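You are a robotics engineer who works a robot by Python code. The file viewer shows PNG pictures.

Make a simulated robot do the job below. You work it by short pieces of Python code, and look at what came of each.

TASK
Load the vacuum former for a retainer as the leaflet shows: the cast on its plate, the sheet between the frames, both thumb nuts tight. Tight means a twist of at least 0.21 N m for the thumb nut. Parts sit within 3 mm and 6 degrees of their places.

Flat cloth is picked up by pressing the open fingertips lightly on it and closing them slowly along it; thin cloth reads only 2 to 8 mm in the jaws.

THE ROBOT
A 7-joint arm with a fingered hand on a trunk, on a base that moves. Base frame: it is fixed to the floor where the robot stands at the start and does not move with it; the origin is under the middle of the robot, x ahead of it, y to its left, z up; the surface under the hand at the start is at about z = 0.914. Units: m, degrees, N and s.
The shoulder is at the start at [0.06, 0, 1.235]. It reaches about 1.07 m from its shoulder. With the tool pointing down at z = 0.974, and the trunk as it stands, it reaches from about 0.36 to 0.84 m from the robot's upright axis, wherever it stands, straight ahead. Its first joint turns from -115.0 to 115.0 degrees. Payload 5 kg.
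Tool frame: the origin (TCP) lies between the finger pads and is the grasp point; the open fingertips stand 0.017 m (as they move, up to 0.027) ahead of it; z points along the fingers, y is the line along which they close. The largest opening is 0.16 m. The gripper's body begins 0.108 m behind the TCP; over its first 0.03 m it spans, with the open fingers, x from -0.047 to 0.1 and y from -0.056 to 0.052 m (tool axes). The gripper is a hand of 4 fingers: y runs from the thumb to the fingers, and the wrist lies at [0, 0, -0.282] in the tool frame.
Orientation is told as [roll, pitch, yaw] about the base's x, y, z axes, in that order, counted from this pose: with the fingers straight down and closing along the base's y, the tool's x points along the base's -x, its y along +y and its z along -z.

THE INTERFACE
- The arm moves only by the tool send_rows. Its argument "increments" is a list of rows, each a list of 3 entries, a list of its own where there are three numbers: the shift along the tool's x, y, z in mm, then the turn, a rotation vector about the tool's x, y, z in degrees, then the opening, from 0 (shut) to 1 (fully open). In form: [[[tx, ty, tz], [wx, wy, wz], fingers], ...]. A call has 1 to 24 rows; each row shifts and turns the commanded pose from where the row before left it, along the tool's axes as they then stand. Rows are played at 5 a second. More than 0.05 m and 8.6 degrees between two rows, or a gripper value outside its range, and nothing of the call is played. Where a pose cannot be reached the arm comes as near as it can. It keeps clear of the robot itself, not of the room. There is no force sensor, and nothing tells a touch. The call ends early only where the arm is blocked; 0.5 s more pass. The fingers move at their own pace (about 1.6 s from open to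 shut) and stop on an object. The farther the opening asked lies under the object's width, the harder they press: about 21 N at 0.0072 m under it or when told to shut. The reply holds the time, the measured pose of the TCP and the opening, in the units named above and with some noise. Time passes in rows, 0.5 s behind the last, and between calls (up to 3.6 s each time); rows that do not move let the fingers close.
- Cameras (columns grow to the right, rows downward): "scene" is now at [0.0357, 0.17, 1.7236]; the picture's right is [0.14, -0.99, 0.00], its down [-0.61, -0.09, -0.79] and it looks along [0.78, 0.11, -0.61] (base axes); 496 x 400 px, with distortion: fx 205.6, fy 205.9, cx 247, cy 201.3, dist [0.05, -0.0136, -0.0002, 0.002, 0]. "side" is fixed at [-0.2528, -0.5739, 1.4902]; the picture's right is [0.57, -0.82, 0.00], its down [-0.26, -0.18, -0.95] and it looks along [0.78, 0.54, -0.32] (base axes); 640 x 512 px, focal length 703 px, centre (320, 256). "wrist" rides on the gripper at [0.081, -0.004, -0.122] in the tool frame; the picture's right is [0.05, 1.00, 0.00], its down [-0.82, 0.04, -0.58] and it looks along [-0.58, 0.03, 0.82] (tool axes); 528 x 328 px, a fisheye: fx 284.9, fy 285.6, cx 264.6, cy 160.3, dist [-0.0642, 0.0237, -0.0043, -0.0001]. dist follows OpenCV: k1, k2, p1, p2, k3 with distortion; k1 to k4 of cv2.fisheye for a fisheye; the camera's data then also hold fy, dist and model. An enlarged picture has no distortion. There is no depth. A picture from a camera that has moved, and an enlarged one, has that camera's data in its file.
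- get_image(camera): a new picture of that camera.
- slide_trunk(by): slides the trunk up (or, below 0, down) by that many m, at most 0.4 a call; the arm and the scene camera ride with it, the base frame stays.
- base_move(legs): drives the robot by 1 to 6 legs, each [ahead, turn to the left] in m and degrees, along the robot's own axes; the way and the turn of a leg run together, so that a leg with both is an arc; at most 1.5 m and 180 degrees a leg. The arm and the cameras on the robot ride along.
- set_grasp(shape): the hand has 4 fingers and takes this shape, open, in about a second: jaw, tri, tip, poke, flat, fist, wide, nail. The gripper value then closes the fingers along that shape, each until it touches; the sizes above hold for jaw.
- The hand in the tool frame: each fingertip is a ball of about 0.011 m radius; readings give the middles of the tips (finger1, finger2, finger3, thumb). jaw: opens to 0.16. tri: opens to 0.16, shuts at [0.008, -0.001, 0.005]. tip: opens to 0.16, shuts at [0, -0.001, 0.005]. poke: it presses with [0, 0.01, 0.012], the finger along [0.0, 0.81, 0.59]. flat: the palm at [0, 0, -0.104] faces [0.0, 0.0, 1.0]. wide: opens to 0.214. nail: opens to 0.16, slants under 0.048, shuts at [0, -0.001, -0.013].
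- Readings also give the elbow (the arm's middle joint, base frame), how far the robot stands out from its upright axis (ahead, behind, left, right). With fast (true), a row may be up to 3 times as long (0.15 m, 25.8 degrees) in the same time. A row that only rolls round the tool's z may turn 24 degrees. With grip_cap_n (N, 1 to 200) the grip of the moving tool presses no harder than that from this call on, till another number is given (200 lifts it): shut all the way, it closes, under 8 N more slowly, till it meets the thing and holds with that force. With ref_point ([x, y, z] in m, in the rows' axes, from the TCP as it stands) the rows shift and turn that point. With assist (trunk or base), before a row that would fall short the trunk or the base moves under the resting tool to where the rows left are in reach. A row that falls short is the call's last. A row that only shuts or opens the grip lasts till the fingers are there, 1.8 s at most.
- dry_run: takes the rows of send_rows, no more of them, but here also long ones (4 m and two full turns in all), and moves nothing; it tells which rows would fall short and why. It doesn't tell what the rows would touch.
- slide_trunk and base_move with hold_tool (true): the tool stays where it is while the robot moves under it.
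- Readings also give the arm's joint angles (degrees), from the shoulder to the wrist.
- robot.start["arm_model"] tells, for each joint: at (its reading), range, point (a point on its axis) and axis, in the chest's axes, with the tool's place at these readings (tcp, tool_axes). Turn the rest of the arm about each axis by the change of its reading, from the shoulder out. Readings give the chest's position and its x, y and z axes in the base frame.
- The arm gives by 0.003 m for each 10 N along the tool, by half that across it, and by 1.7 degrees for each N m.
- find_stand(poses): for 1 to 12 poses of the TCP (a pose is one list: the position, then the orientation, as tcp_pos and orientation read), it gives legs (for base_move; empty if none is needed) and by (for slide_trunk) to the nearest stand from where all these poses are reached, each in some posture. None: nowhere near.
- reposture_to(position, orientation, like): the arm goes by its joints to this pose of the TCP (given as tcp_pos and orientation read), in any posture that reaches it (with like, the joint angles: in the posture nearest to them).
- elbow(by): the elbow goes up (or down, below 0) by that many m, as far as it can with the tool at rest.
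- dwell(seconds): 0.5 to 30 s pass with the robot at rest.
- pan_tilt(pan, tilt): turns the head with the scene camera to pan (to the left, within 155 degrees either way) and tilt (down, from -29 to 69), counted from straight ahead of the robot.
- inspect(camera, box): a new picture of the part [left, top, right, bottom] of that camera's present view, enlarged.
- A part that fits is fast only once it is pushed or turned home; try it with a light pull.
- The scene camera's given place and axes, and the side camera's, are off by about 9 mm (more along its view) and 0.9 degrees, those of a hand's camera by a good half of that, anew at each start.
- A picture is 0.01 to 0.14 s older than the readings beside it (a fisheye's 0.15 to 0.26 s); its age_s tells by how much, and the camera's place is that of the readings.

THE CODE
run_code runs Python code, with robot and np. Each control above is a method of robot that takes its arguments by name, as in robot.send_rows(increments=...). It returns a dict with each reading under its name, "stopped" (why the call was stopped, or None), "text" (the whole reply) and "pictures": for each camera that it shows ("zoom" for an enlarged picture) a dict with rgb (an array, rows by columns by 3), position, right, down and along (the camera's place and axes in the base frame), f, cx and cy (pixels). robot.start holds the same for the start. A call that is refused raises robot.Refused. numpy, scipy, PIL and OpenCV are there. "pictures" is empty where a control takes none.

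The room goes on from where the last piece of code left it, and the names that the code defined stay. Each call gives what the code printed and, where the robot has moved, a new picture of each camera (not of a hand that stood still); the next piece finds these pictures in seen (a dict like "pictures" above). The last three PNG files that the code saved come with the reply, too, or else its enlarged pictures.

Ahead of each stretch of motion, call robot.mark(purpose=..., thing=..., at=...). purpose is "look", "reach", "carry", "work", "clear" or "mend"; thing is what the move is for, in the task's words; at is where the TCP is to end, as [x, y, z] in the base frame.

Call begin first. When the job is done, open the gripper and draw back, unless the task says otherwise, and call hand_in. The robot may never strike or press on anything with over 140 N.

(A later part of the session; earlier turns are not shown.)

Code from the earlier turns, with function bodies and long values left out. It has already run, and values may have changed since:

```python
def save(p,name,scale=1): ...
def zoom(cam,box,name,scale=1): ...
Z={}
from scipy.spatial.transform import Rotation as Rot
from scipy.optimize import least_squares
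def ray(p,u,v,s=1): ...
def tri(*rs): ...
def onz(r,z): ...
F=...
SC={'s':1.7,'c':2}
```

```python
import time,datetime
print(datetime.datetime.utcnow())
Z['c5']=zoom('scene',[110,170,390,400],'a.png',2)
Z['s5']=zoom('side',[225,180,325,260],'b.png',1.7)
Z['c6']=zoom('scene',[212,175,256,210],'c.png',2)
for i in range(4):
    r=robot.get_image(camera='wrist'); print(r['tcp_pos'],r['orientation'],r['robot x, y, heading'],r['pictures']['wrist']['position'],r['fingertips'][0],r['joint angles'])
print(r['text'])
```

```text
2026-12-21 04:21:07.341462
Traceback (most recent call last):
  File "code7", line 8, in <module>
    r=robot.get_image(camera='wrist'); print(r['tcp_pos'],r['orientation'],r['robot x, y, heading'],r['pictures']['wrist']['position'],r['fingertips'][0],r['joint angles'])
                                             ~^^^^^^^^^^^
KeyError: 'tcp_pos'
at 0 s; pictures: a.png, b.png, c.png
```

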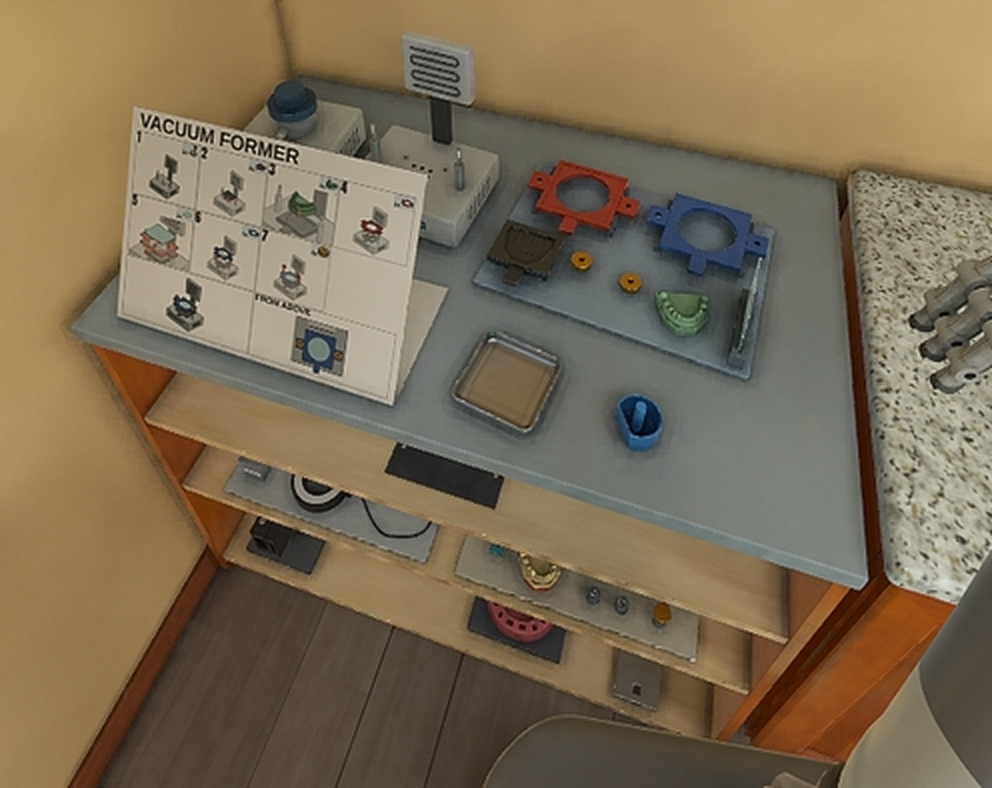

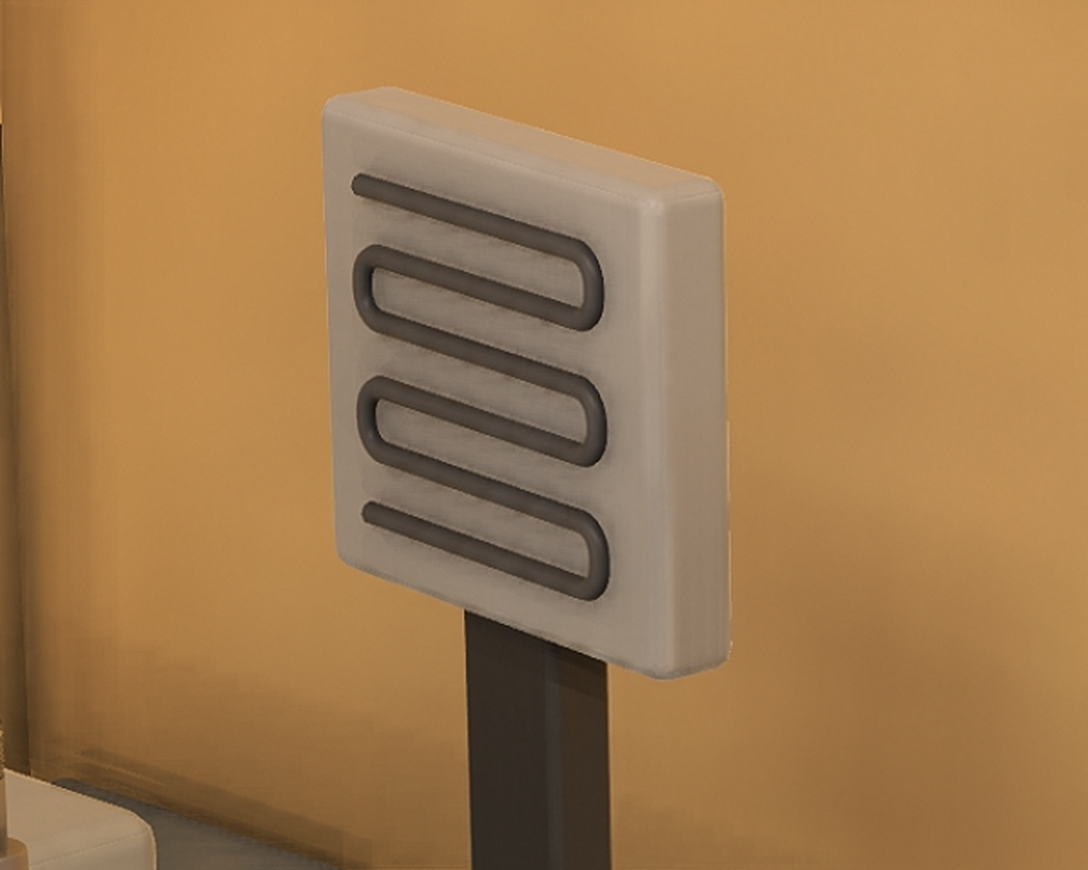

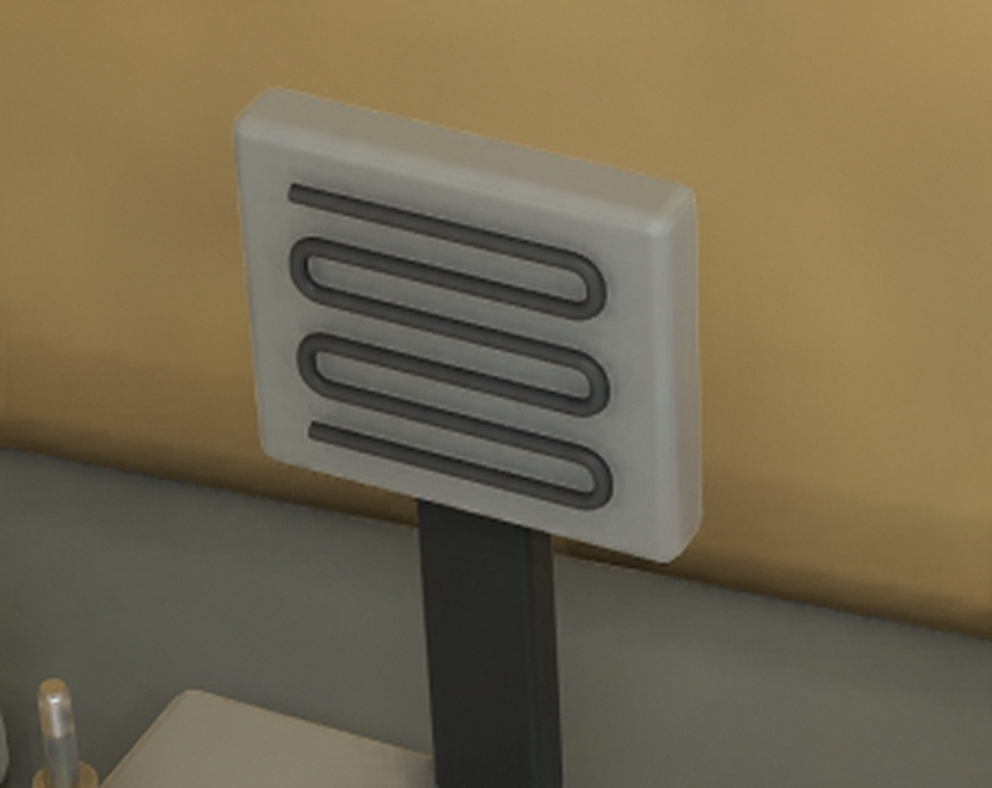

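```python
for i in range(4):
    r=robot.get_image(camera='wrist'); print(r.keys(), r['pictures']['wrist']['position'],r['pictures']['wrist']['along'])
print(r['text'])
Z['s0']=robot.get_image(camera='side')['pictures']['side']
for k,v in {'heatTL':(('s5',325,103),('c6',236,124)),'heatTR':(('s5',652,203),('c6',656,230)),'heatBR':(('s5',662,678),('c6',665,561)),'heatBackTR':(('s5',722,187),('c6',694,192)),'coil':(('s5',356,184),('c6',291,192))}.items():
    x,e=tri(*[ray(Z[a],u,w,SC[a[0]]) for a,u,w in v]); print(k,x,e)
for k,(a,b) in {'leafTL':((83,189),(135,107)),'leafTR':((193,223),(428,175)),'leafBR':((133,378),(393,404)),'leafbackR':((218,346),(448,287))}.items():
    print(k,tri(ray(Z['s0'],*a),ray(Z['c5'],*b,2)))
for k,p,z in [('tFL',(72,328),.868),('tFR',(865,583),.868),('tBR',(837,182),.868),('gr',(888,575),.914),('grB',(853,172),.914),('floorL',(215,560),0),('floorR',(725,738),0),('wall',(75,785),0),('base',(560,717),.3),('base2',(490,785),.3)]:
    print(k,onz(ray(Z['c5'],*p,2),z))
```

```text
dict_keys(['stopped', 'text', 'taken', 'pictures']) [ 0.372  -0.2656  1.2987] [ 0.5769  0.0302 -0.8163]
dict_keys(['stopped', 'text', 'taken', 'pictures']) [ 0.372  -0.2656  1.2987] [ 0.5769  0.0302 -0.8163]
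dict_keys(['stopped', 'text', 'taken', 'pictures']) [ 0.372  -0.2656  1.2987] [ 0.5769  0.0302 -0.8163]
dict_keys(['stopped', 'text', 'taken', 'pictures']) [ 0.372  -0.2656  1.2987] [ 0.5769  0.0302 -0.8163]
taken
heatTL [0.9562 0.4368 1.1278] [np.float64(5.3), np.float64(5.3)]
heatTR [0.9271 0.3293 1.1268] [np.float64(4.5), np.float64(4.5)]
heatBR [0.9292 0.3296 1.0276] [np.float64(5.2), np.float64(5.2)]
heatBackTR [0.9418 0.3228 1.1283] [np.float64(4.8), np.float64(4.8)]
coil [0.9489 0.4227 1.114 ] [np.float64(5.6), np.float64(5.6)]
leafTL (array([0.728 , 0.7476, 1.1313]), [np.float64(6.7), np.float64(6.7)])
leafTR (array([0.6491, 0.3305, 1.1364]), [np.float64(4.5), np.float64(4.5)])
leafBR (array([0.5065, 0.3609, 0.8696]), [np.float64(6.6), np.float64(6.6)])
leafbackR (array([0.6969, 0.3259, 0.8688]), [np.float64(6.8), np.float64(6.8)])
tFL [0.5627 0.8282 0.868 ]
tFR [ 0.3868 -0.1789  0.868 ]
tBR [ 1.0181 -0.2944  0.868 ]
gr [ 0.3785 -0.1847  0.914 ]
grB [ 0.9939 -0.3011  0.914 ]
floorL [0.5937 0.8433 0.    ]
floorR [ 0.4429 -0.2112  0.    ]
wall [0.2175 0.9313 0.    ]
base [0.3622 0.1041 0.3   ]
base2 [0.2701 0.2003 0.3   ]
at 0 s; pictures: none, as the robot has not moved
```

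```python
Z['c7']=zoom('scene',[200,300,400,400],'a.png',2)
Z['c8']=zoom('scene',[340,180,496,400],'b.png',2)
poses=[[0.887,0.476,1.03,0,0,-15],[0.847,0.332,1.03,0,0,-15],[0.896,0.139,0.9,0,0,-15],[0.843,-0.053,0.9,0,0,-15],[0.77,0.217,0.9,0,0,-15],[0.69,-0.02,0.9,0,0,-15]]
r=robot.find_stand(poses=poses); print(r['text'])
r=robot.find_stand(poses=poses[:3]); print(r['text'])
```

```text
legs: None
by: None
legs: [[0.0, 68.2], [0.4039, 0.0], [0.0, -68.2]]
by: 0.0
at 0 s; pictures: scene, wrist, side, a.png, b.png
```

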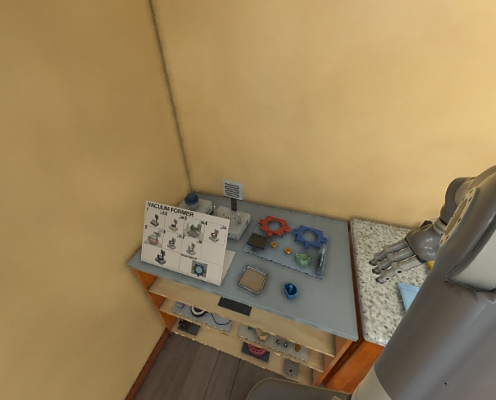

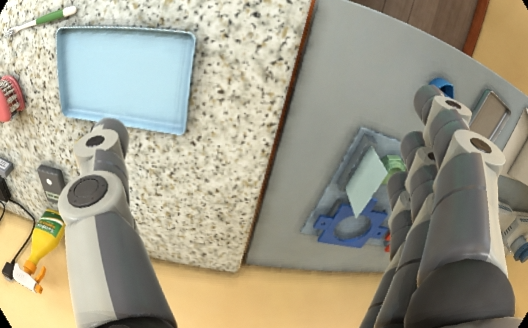

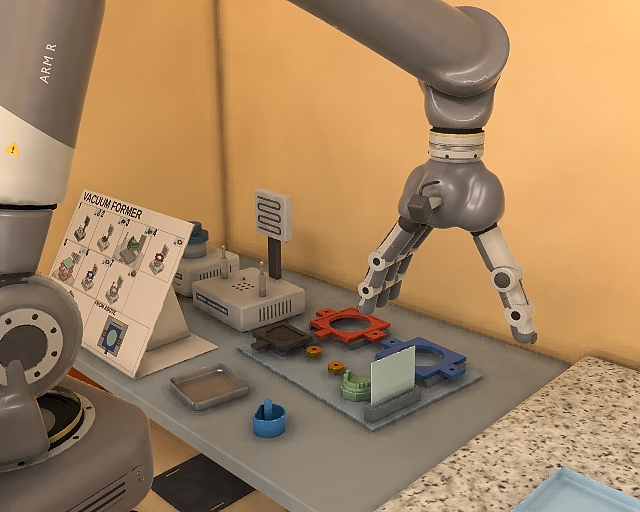

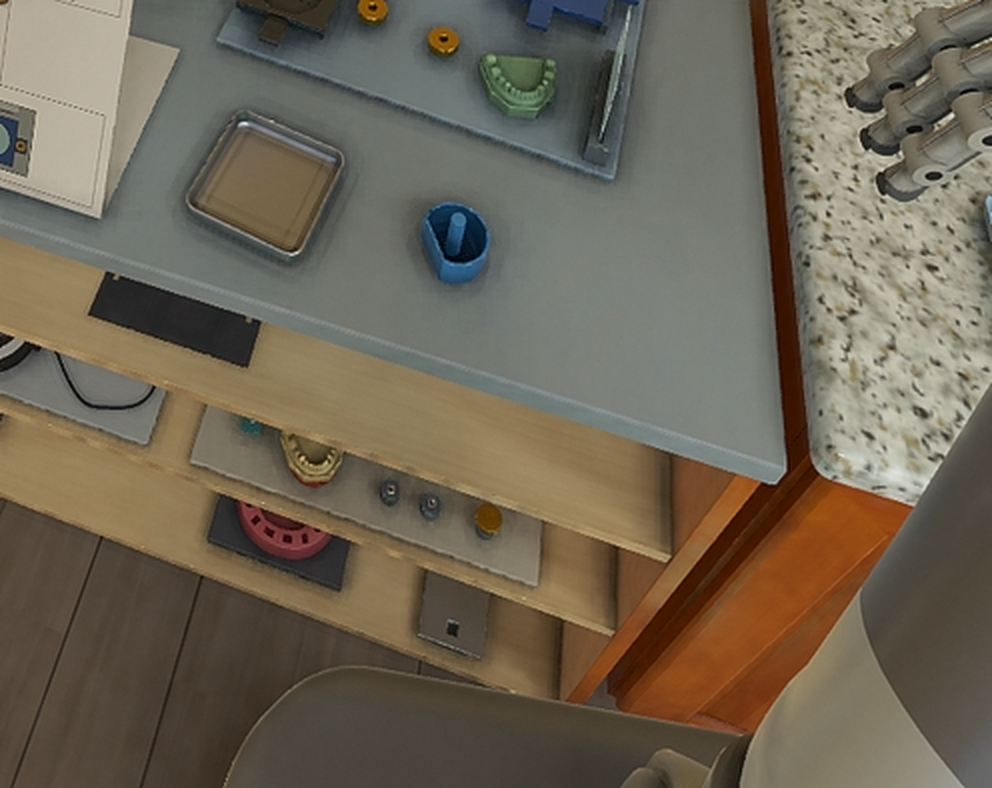

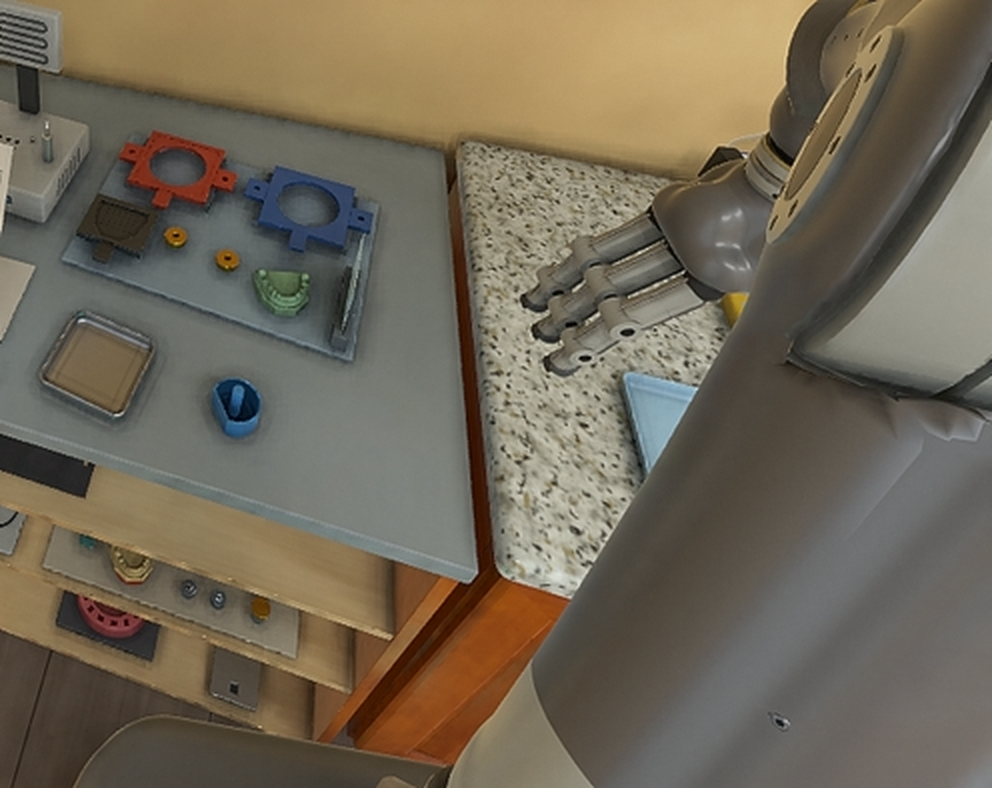

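```python
def Rori(o): # roll pitch yaw -> tool matrix
    return Rot.from_euler('xyz',o,degrees=True).as_matrix()@np.diag([-1.,1,-1])
def oriR(R): return Rot.from_matrix(R@np.diag([-1.,1,-1])).as_euler('xyz',degrees=True)
T0=np.array([0.453,-0.2616,1.1767]);R0=Rori([0,0,-0.1])
def onx(r,x):
    o,d=r; return o+d*(x-o[0])/d[0]
for k,p,xt in [('f knuckle',(365,112),.03),('f PIP',(188,318),.043),('f DIP',(132,468),.043),('f tip',(137,555),.03),('f2 tip',(207,516),0),('f3 tip',(270,479),-.03),('t base',(755,135),0),('t PIP',(838,416),.016),('t DIP',(910,599),.015),('t tip',(940,697),0)]:
    X=onx(ray(Z['s4'],*p,1.7),T0[0]-xt); print(k,R0.T@(X-T0))
AM=robot.start['arm_model']
def fk(q):
    R=np.eye(3);t=np.zeros(3);pts=[]
    for i in range(7):
        a=np.array(AM['axis'][i]);p=np.array(AM['point'][i])
        pts.append(R@p+t)
        Ri=Rot.from_rotvec(a/np.linalg.norm(a)*np.radians(q[i]-AM['at'][i])).as_matrix()
        t=R@(p-Ri@p)+t;R=R@Ri
    return R@np.array(AM['tcp'])+t,R@np.array(AM['tool_axes']).T,pts
lo,hi=np.array(AM['range']).T
def ik(P,R,q0,chest,hd,w=1e-3):
    Rc=Rot.from_euler('z',hd,degrees=True).as_matrix();p=Rc.T@(np.array(P)-chest);R=Rc.T@R
    def f(q):
        a,b,_=fk(q);return np.r_[(a-p)*1000,Rot.from_matrix(b@R.T).as_rotvec()*200,w*(q-q0),0.01*q[2]]
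    s=least_squares(f,np.clip(q0,lo+1,hi-1),bounds=(lo,hi));return s.x,np.linalg.norm(s.fun[:6])
ch=np.array([0.134,0.301,1.2356])
for nm,P in [('L',[0.887,0.476,1.0]),('R',[0.847,0.332,1.0]),('red',[0.896,0.139,.9]),('blue',[0.843,-0.053,.9]),('plate',[0.767,0.217,.9])]:
    q,e=ik(P,Rori([0,0,-105]),np.array([0,50,0,50,0,70,-30.]),ch,-10);print(nm,q.round(0),e)
Z['s6']=zoom('side',[245,260,285,300],'a.png',1.7)
Z['s7']=zoom('side',[300,335,360,383],'b.png',1.7)
Z['s8']=zoom('side',[245,315,320,375],'c.png',1.7)
```

```text
f knuckle [ 0.0301  0.0323 -0.1015]
f PIP [ 0.0431  0.067  -0.0518]
f DIP [ 0.0431  0.0805 -0.0133]
f tip [0.0302 0.0864 0.0139]
f2 tip [0.0001 0.085  0.0138]
f3 tip [-0.0299  0.0846  0.014 ]
t base [-0.0001 -0.0434 -0.1017]
t PIP [ 0.0159 -0.072  -0.0499]
t DIP [ 0.0148 -0.0903 -0.0131]
t tip [-0.0002 -0.0938  0.0139]
L [-25.  57.  -0.  58. -21.  76.   8.] 2.273221470712949e-05
R [-14.  47.  -0.  78. -17.  65.   1.] 2.7502949423462722e-05
red [  2.  65.  -0.  58. -18.  67. -16.] 1.1236465620208494e-05
blue [ 18.  68.  -0.  51. -19.  71. -33.] 1.2670212302366609e-05
plate [ -3.  47.  -0.  96. -11.  43.  -4.] 3.991372046646494e-05
at 0 s; pictures: a.png, b.png, c.png
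```

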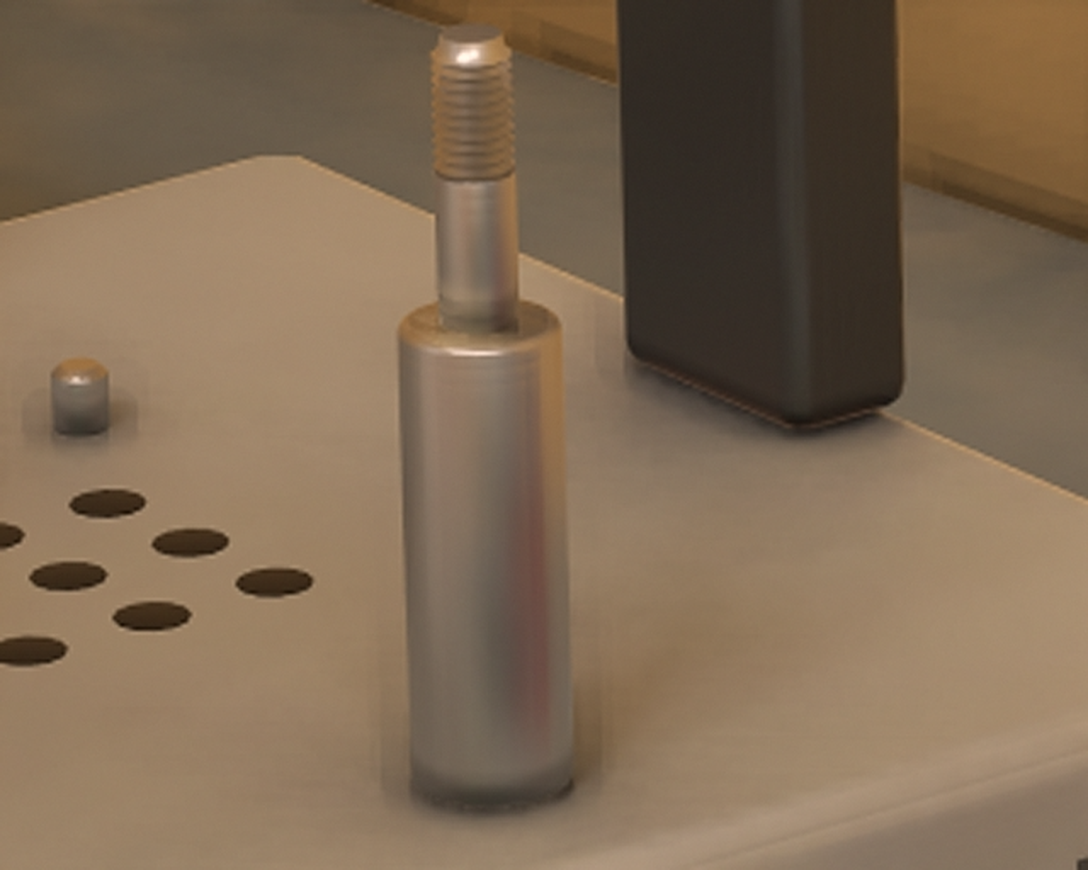

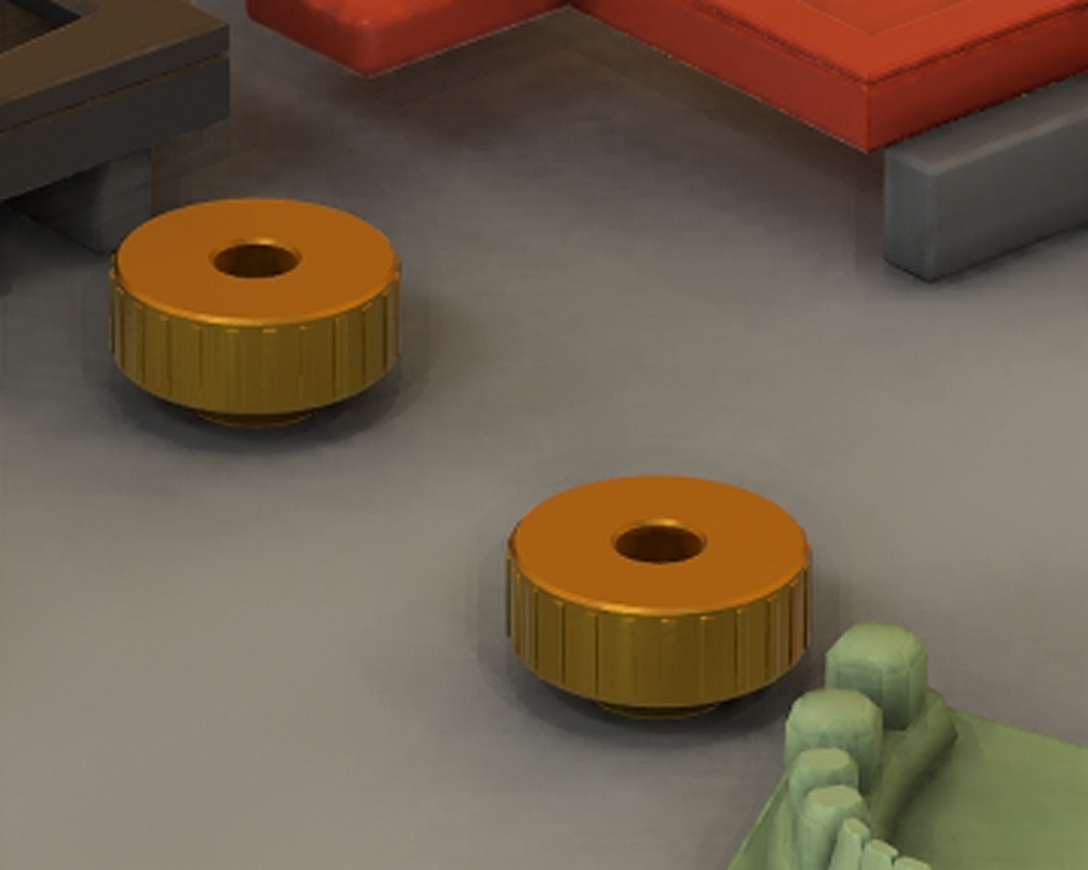

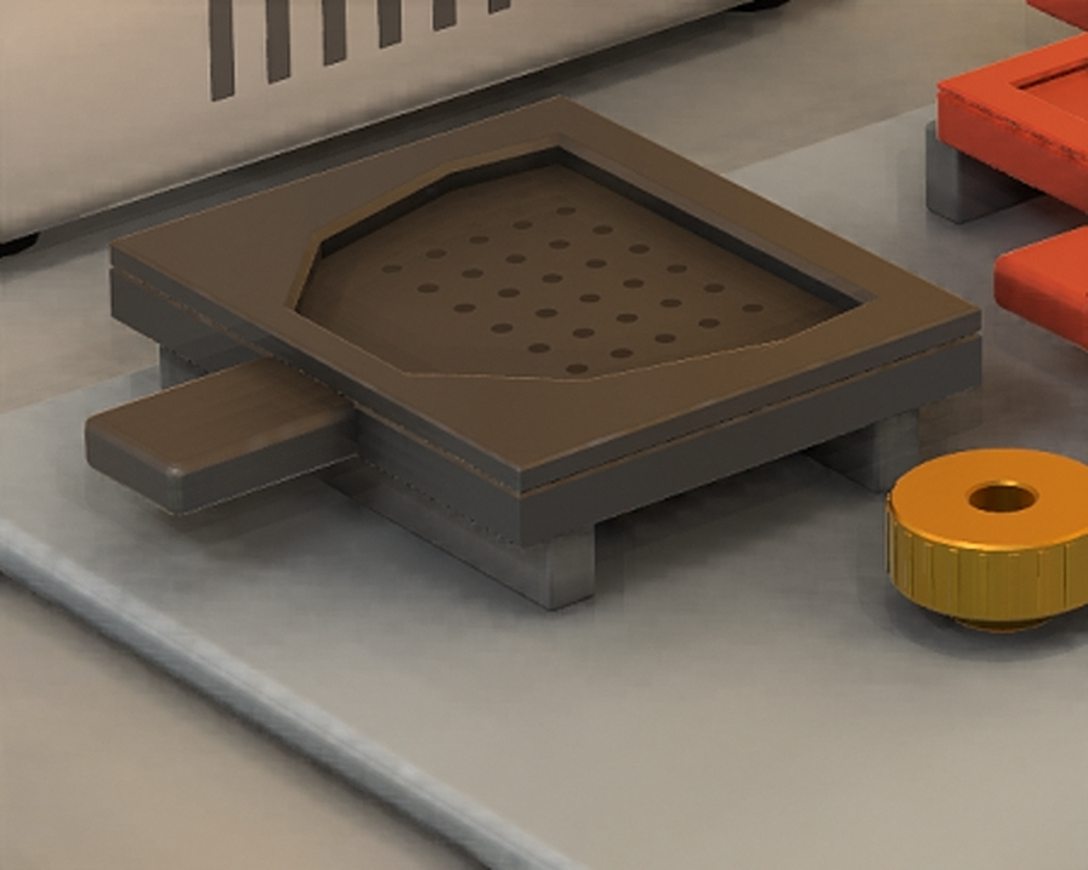

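```python
def show(r,keys=('time','tcp_pos','orientation','grip_width','fingertips','joint angles','robot x, y, heading','chest position','stopped')):
    for k in keys:
        if k in r: print(k,r[k])
robot.mark(purpose='reach',thing='plate',at=[0.57,0.115,1.245])
r=robot.slide_trunk(by=0.07); show(r)
r=robot.base_move(legs=[[0.04,80],[0.334,0],[0.04,-80]]); print(r['text'])
```

```text
time 1.4
tcp_pos [0.4524, -0.2601, 1.2466]
orientation [-0.1, 0.0, -0.1]
grip_width 0.1601
fingertips [[0.0302, 0.0897, 0.0072], [-0.0003, 0.0899, 0.0077], [-0.0298, 0.0904, 0.0068], [0.0, -0.0922, 0.0038]]
joint angles [13.8, 10.8, -22.1, 108.1, -15.7, 72.9, -147.9]
robot x, y, heading [0.0019, 0.0011, -0.3]
chest position [0.0006, -0.0003, 1.3045]
stopped None
time: 10.7
tcp_pos: [0.5597, 0.1134, 1.2445]
orientation: [0.0, 0.0, -0.5]
grip_width: 0.1601
shape: jaw
fingertips: [[0.0302, 0.0896, 0.0058], [-0.0003, 0.0898, 0.0059], [-0.0302, 0.0899, 0.0062], [0.0, -0.0922, 0.0038]]
joint angles: [13.8, 10.8, -22.1, 108.1, -15.7, 72.9, -148.0]
elbow: [0.2686, 0.3406, 1.6741]
trunk travel left (down, up): [-0.914, 0.076]
robot x, y, heading: [0.1121, 0.3765, -0.5]
stands out: [0.52, 0.302, 0.345, 0.369]
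chest position: [0.1089, 0.3777, 1.3036]
chest axes: [[1.0, -0.0089, -0.0002], [0.0089, 1.0, -0.0001], [0.0002, 0.0001, 1.0]]
head pan, tilt: [8.0, 37.7]
at 11 s; pictures: scene, wrist, side
```

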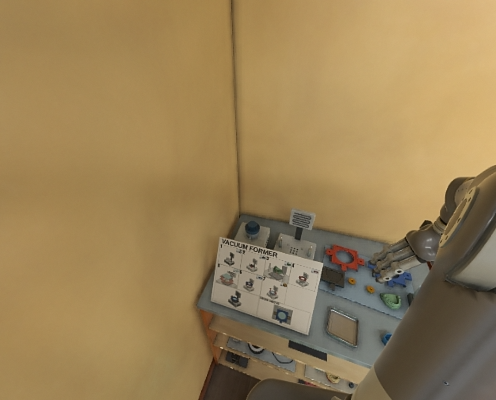

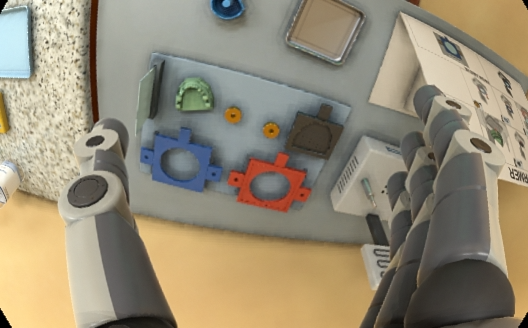

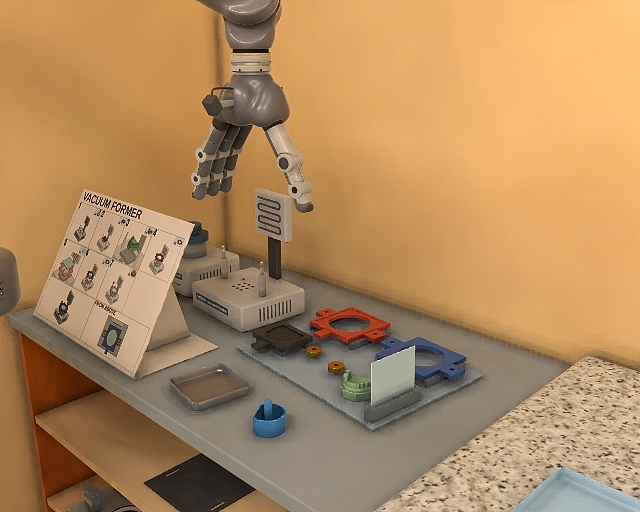

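```python
print({a:b for a,b in seen['wrist'].items() if a!='rgb'})
Z['w1']=zoom('wrist',[215,90,350,220],'a.png',2)
Z['w2']=zoom('wrist',[125,50,255,200],'b.png',2)
Z['w3']=zoom('wrist',[320,120,420,300],'c.png',2)
for k in ['w1','w2','w3']: print(k,Z[k]['rgb'].shape,{a:b for a,b in Z[k].items() if a!='rgb'})
```

```text
{'position': array([0.4789, 0.1106, 1.3692]), 'right': array([-0.0435,  0.9991,  0.0009]), 'down': array([0.8167, 0.0351, 0.576 ]), 'along': array([ 0.5755,  0.0258, -0.8174]), 'f': 284.9, 'cx': 264.6, 'cy': 160.3, 'fy': 285.6, 'dist': array([-0.0642,  0.0237, -0.0043, -0.0001]), 'model': 'fisheye', 'age_s': 0.218}
w1 (528, 528, 3) {'position': array([0.4789, 0.1106, 1.3692]), 'right': array([-0.0435,  0.9991,  0.0009]), 'down': array([0.8167, 0.0351, 0.576 ]), 'along': array([ 0.5755,  0.0258, -0.8174]), 'f': 1057.5, 'cx': 190.7, 'cy': 285.5, 'age_s': 0.218}
w2 (528, 528, 3) {'position': array([0.4789, 0.1106, 1.3692]), 'right': array([-0.0435,  0.9991,  0.0009]), 'down': array([0.8167, 0.0351, 0.576 ]), 'along': array([ 0.5755,  0.0258, -0.8174]), 'f': 859.7, 'cx': 528.8, 'cy': 394.4, 'age_s': 0.218}
w3 (528, 528, 3) {'position': array([0.4789, 0.1106, 1.3692]), 'right': array([-0.0435,  0.9991,  0.0009]), 'down': array([0.8167, 0.0351, 0.576 ]), 'along': array([ 0.5755,  0.0258, -0.8174]), 'f': 668.1, 'cx': -36.8, 'cy': 107.9, 'age_s': 0.218}
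at 11 s; pictures: a.png, b.png, c.png
```

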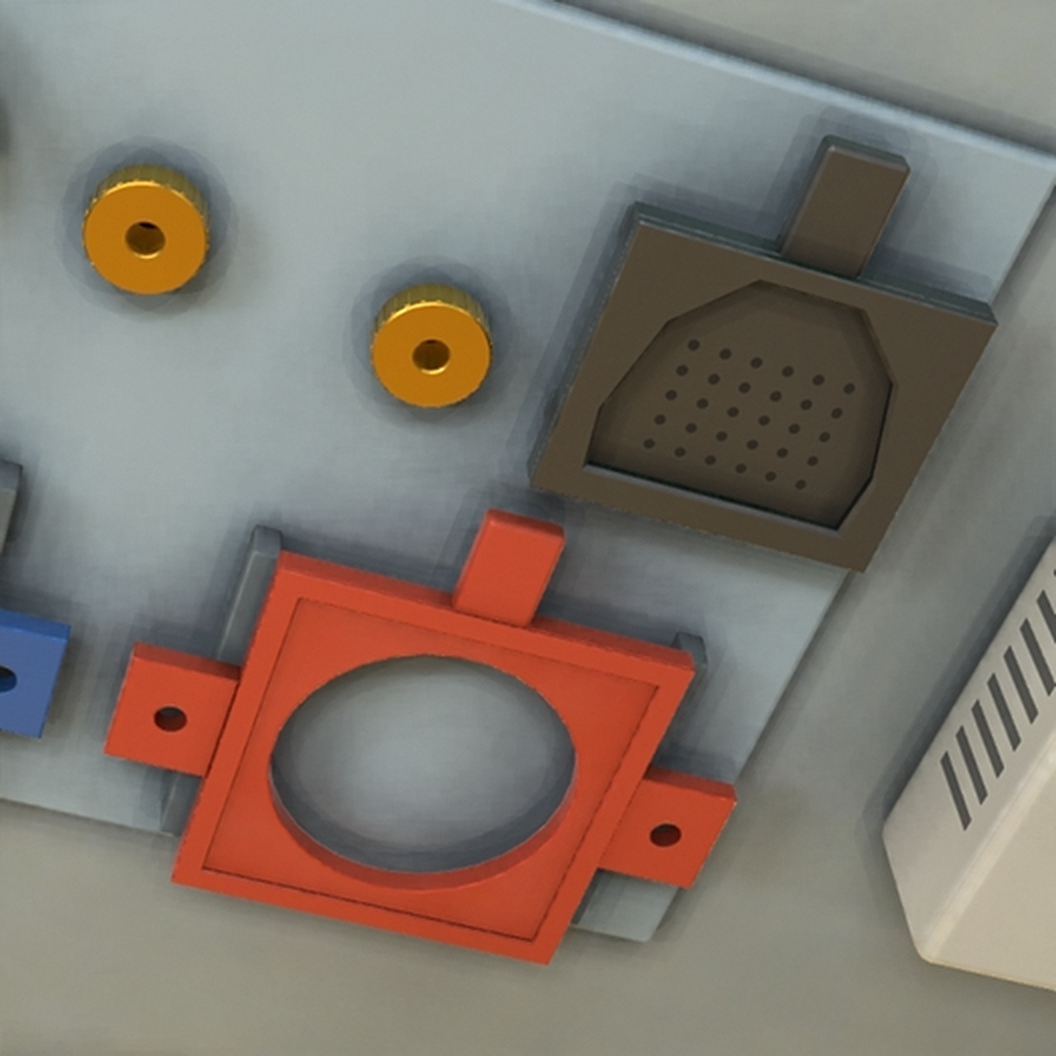

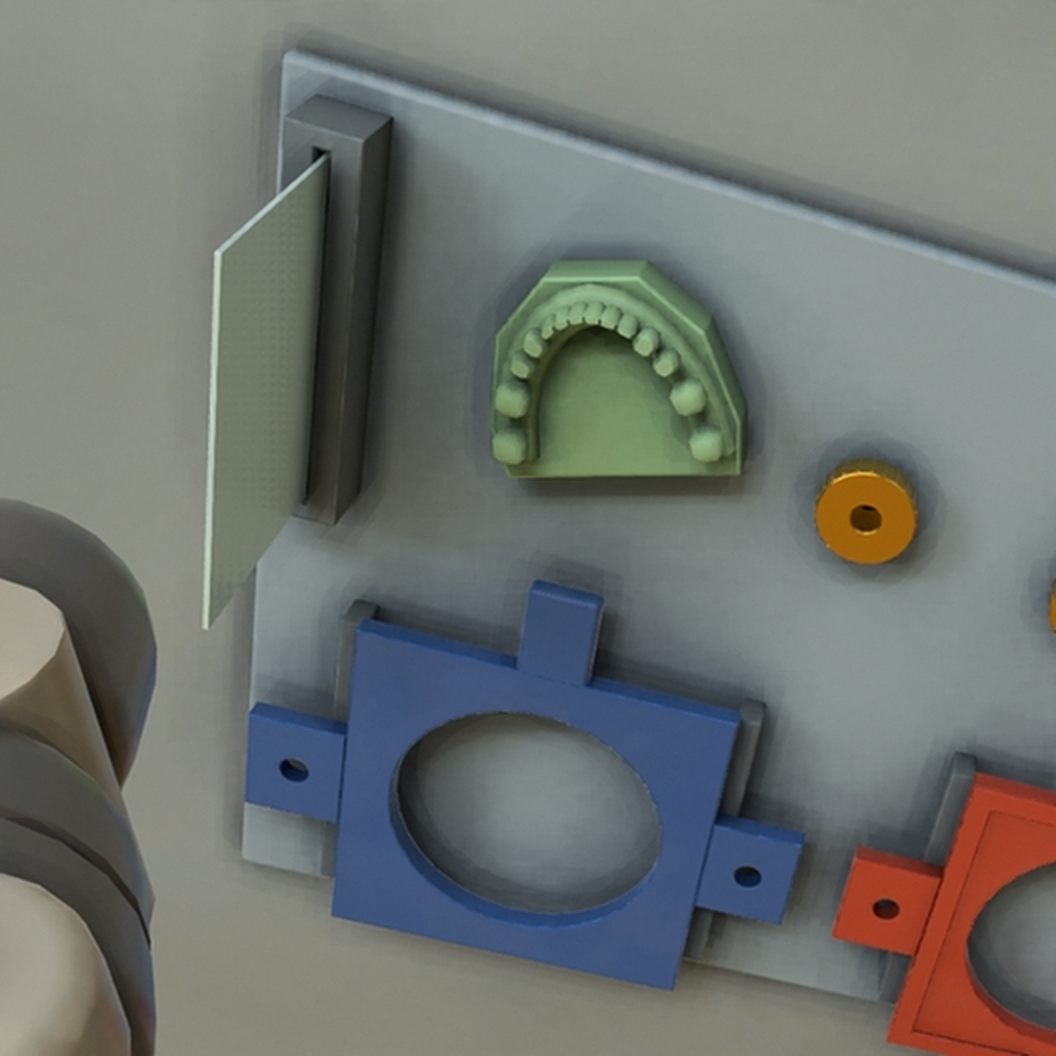

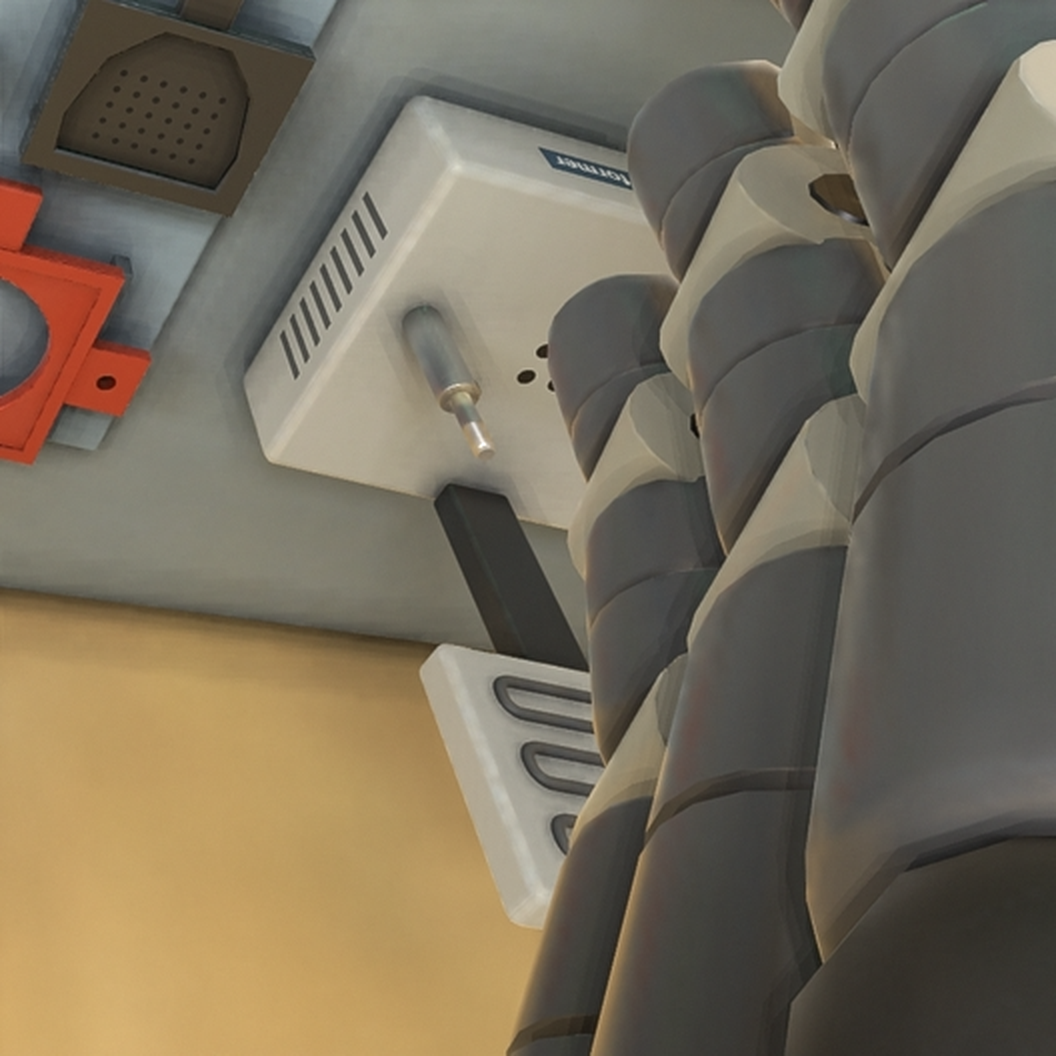

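```python
Z['s9']=zoom('side',[180,115,325,230],'a.png',1.7)
Z['c9']=zoom('scene',[270,205,365,295],'b.png',2)
Z['w4']=zoom('wrist',[55,90,475,250],'c.png',2)
```

```text
at 11 s; pictures: a.png, b.png, c.png
```

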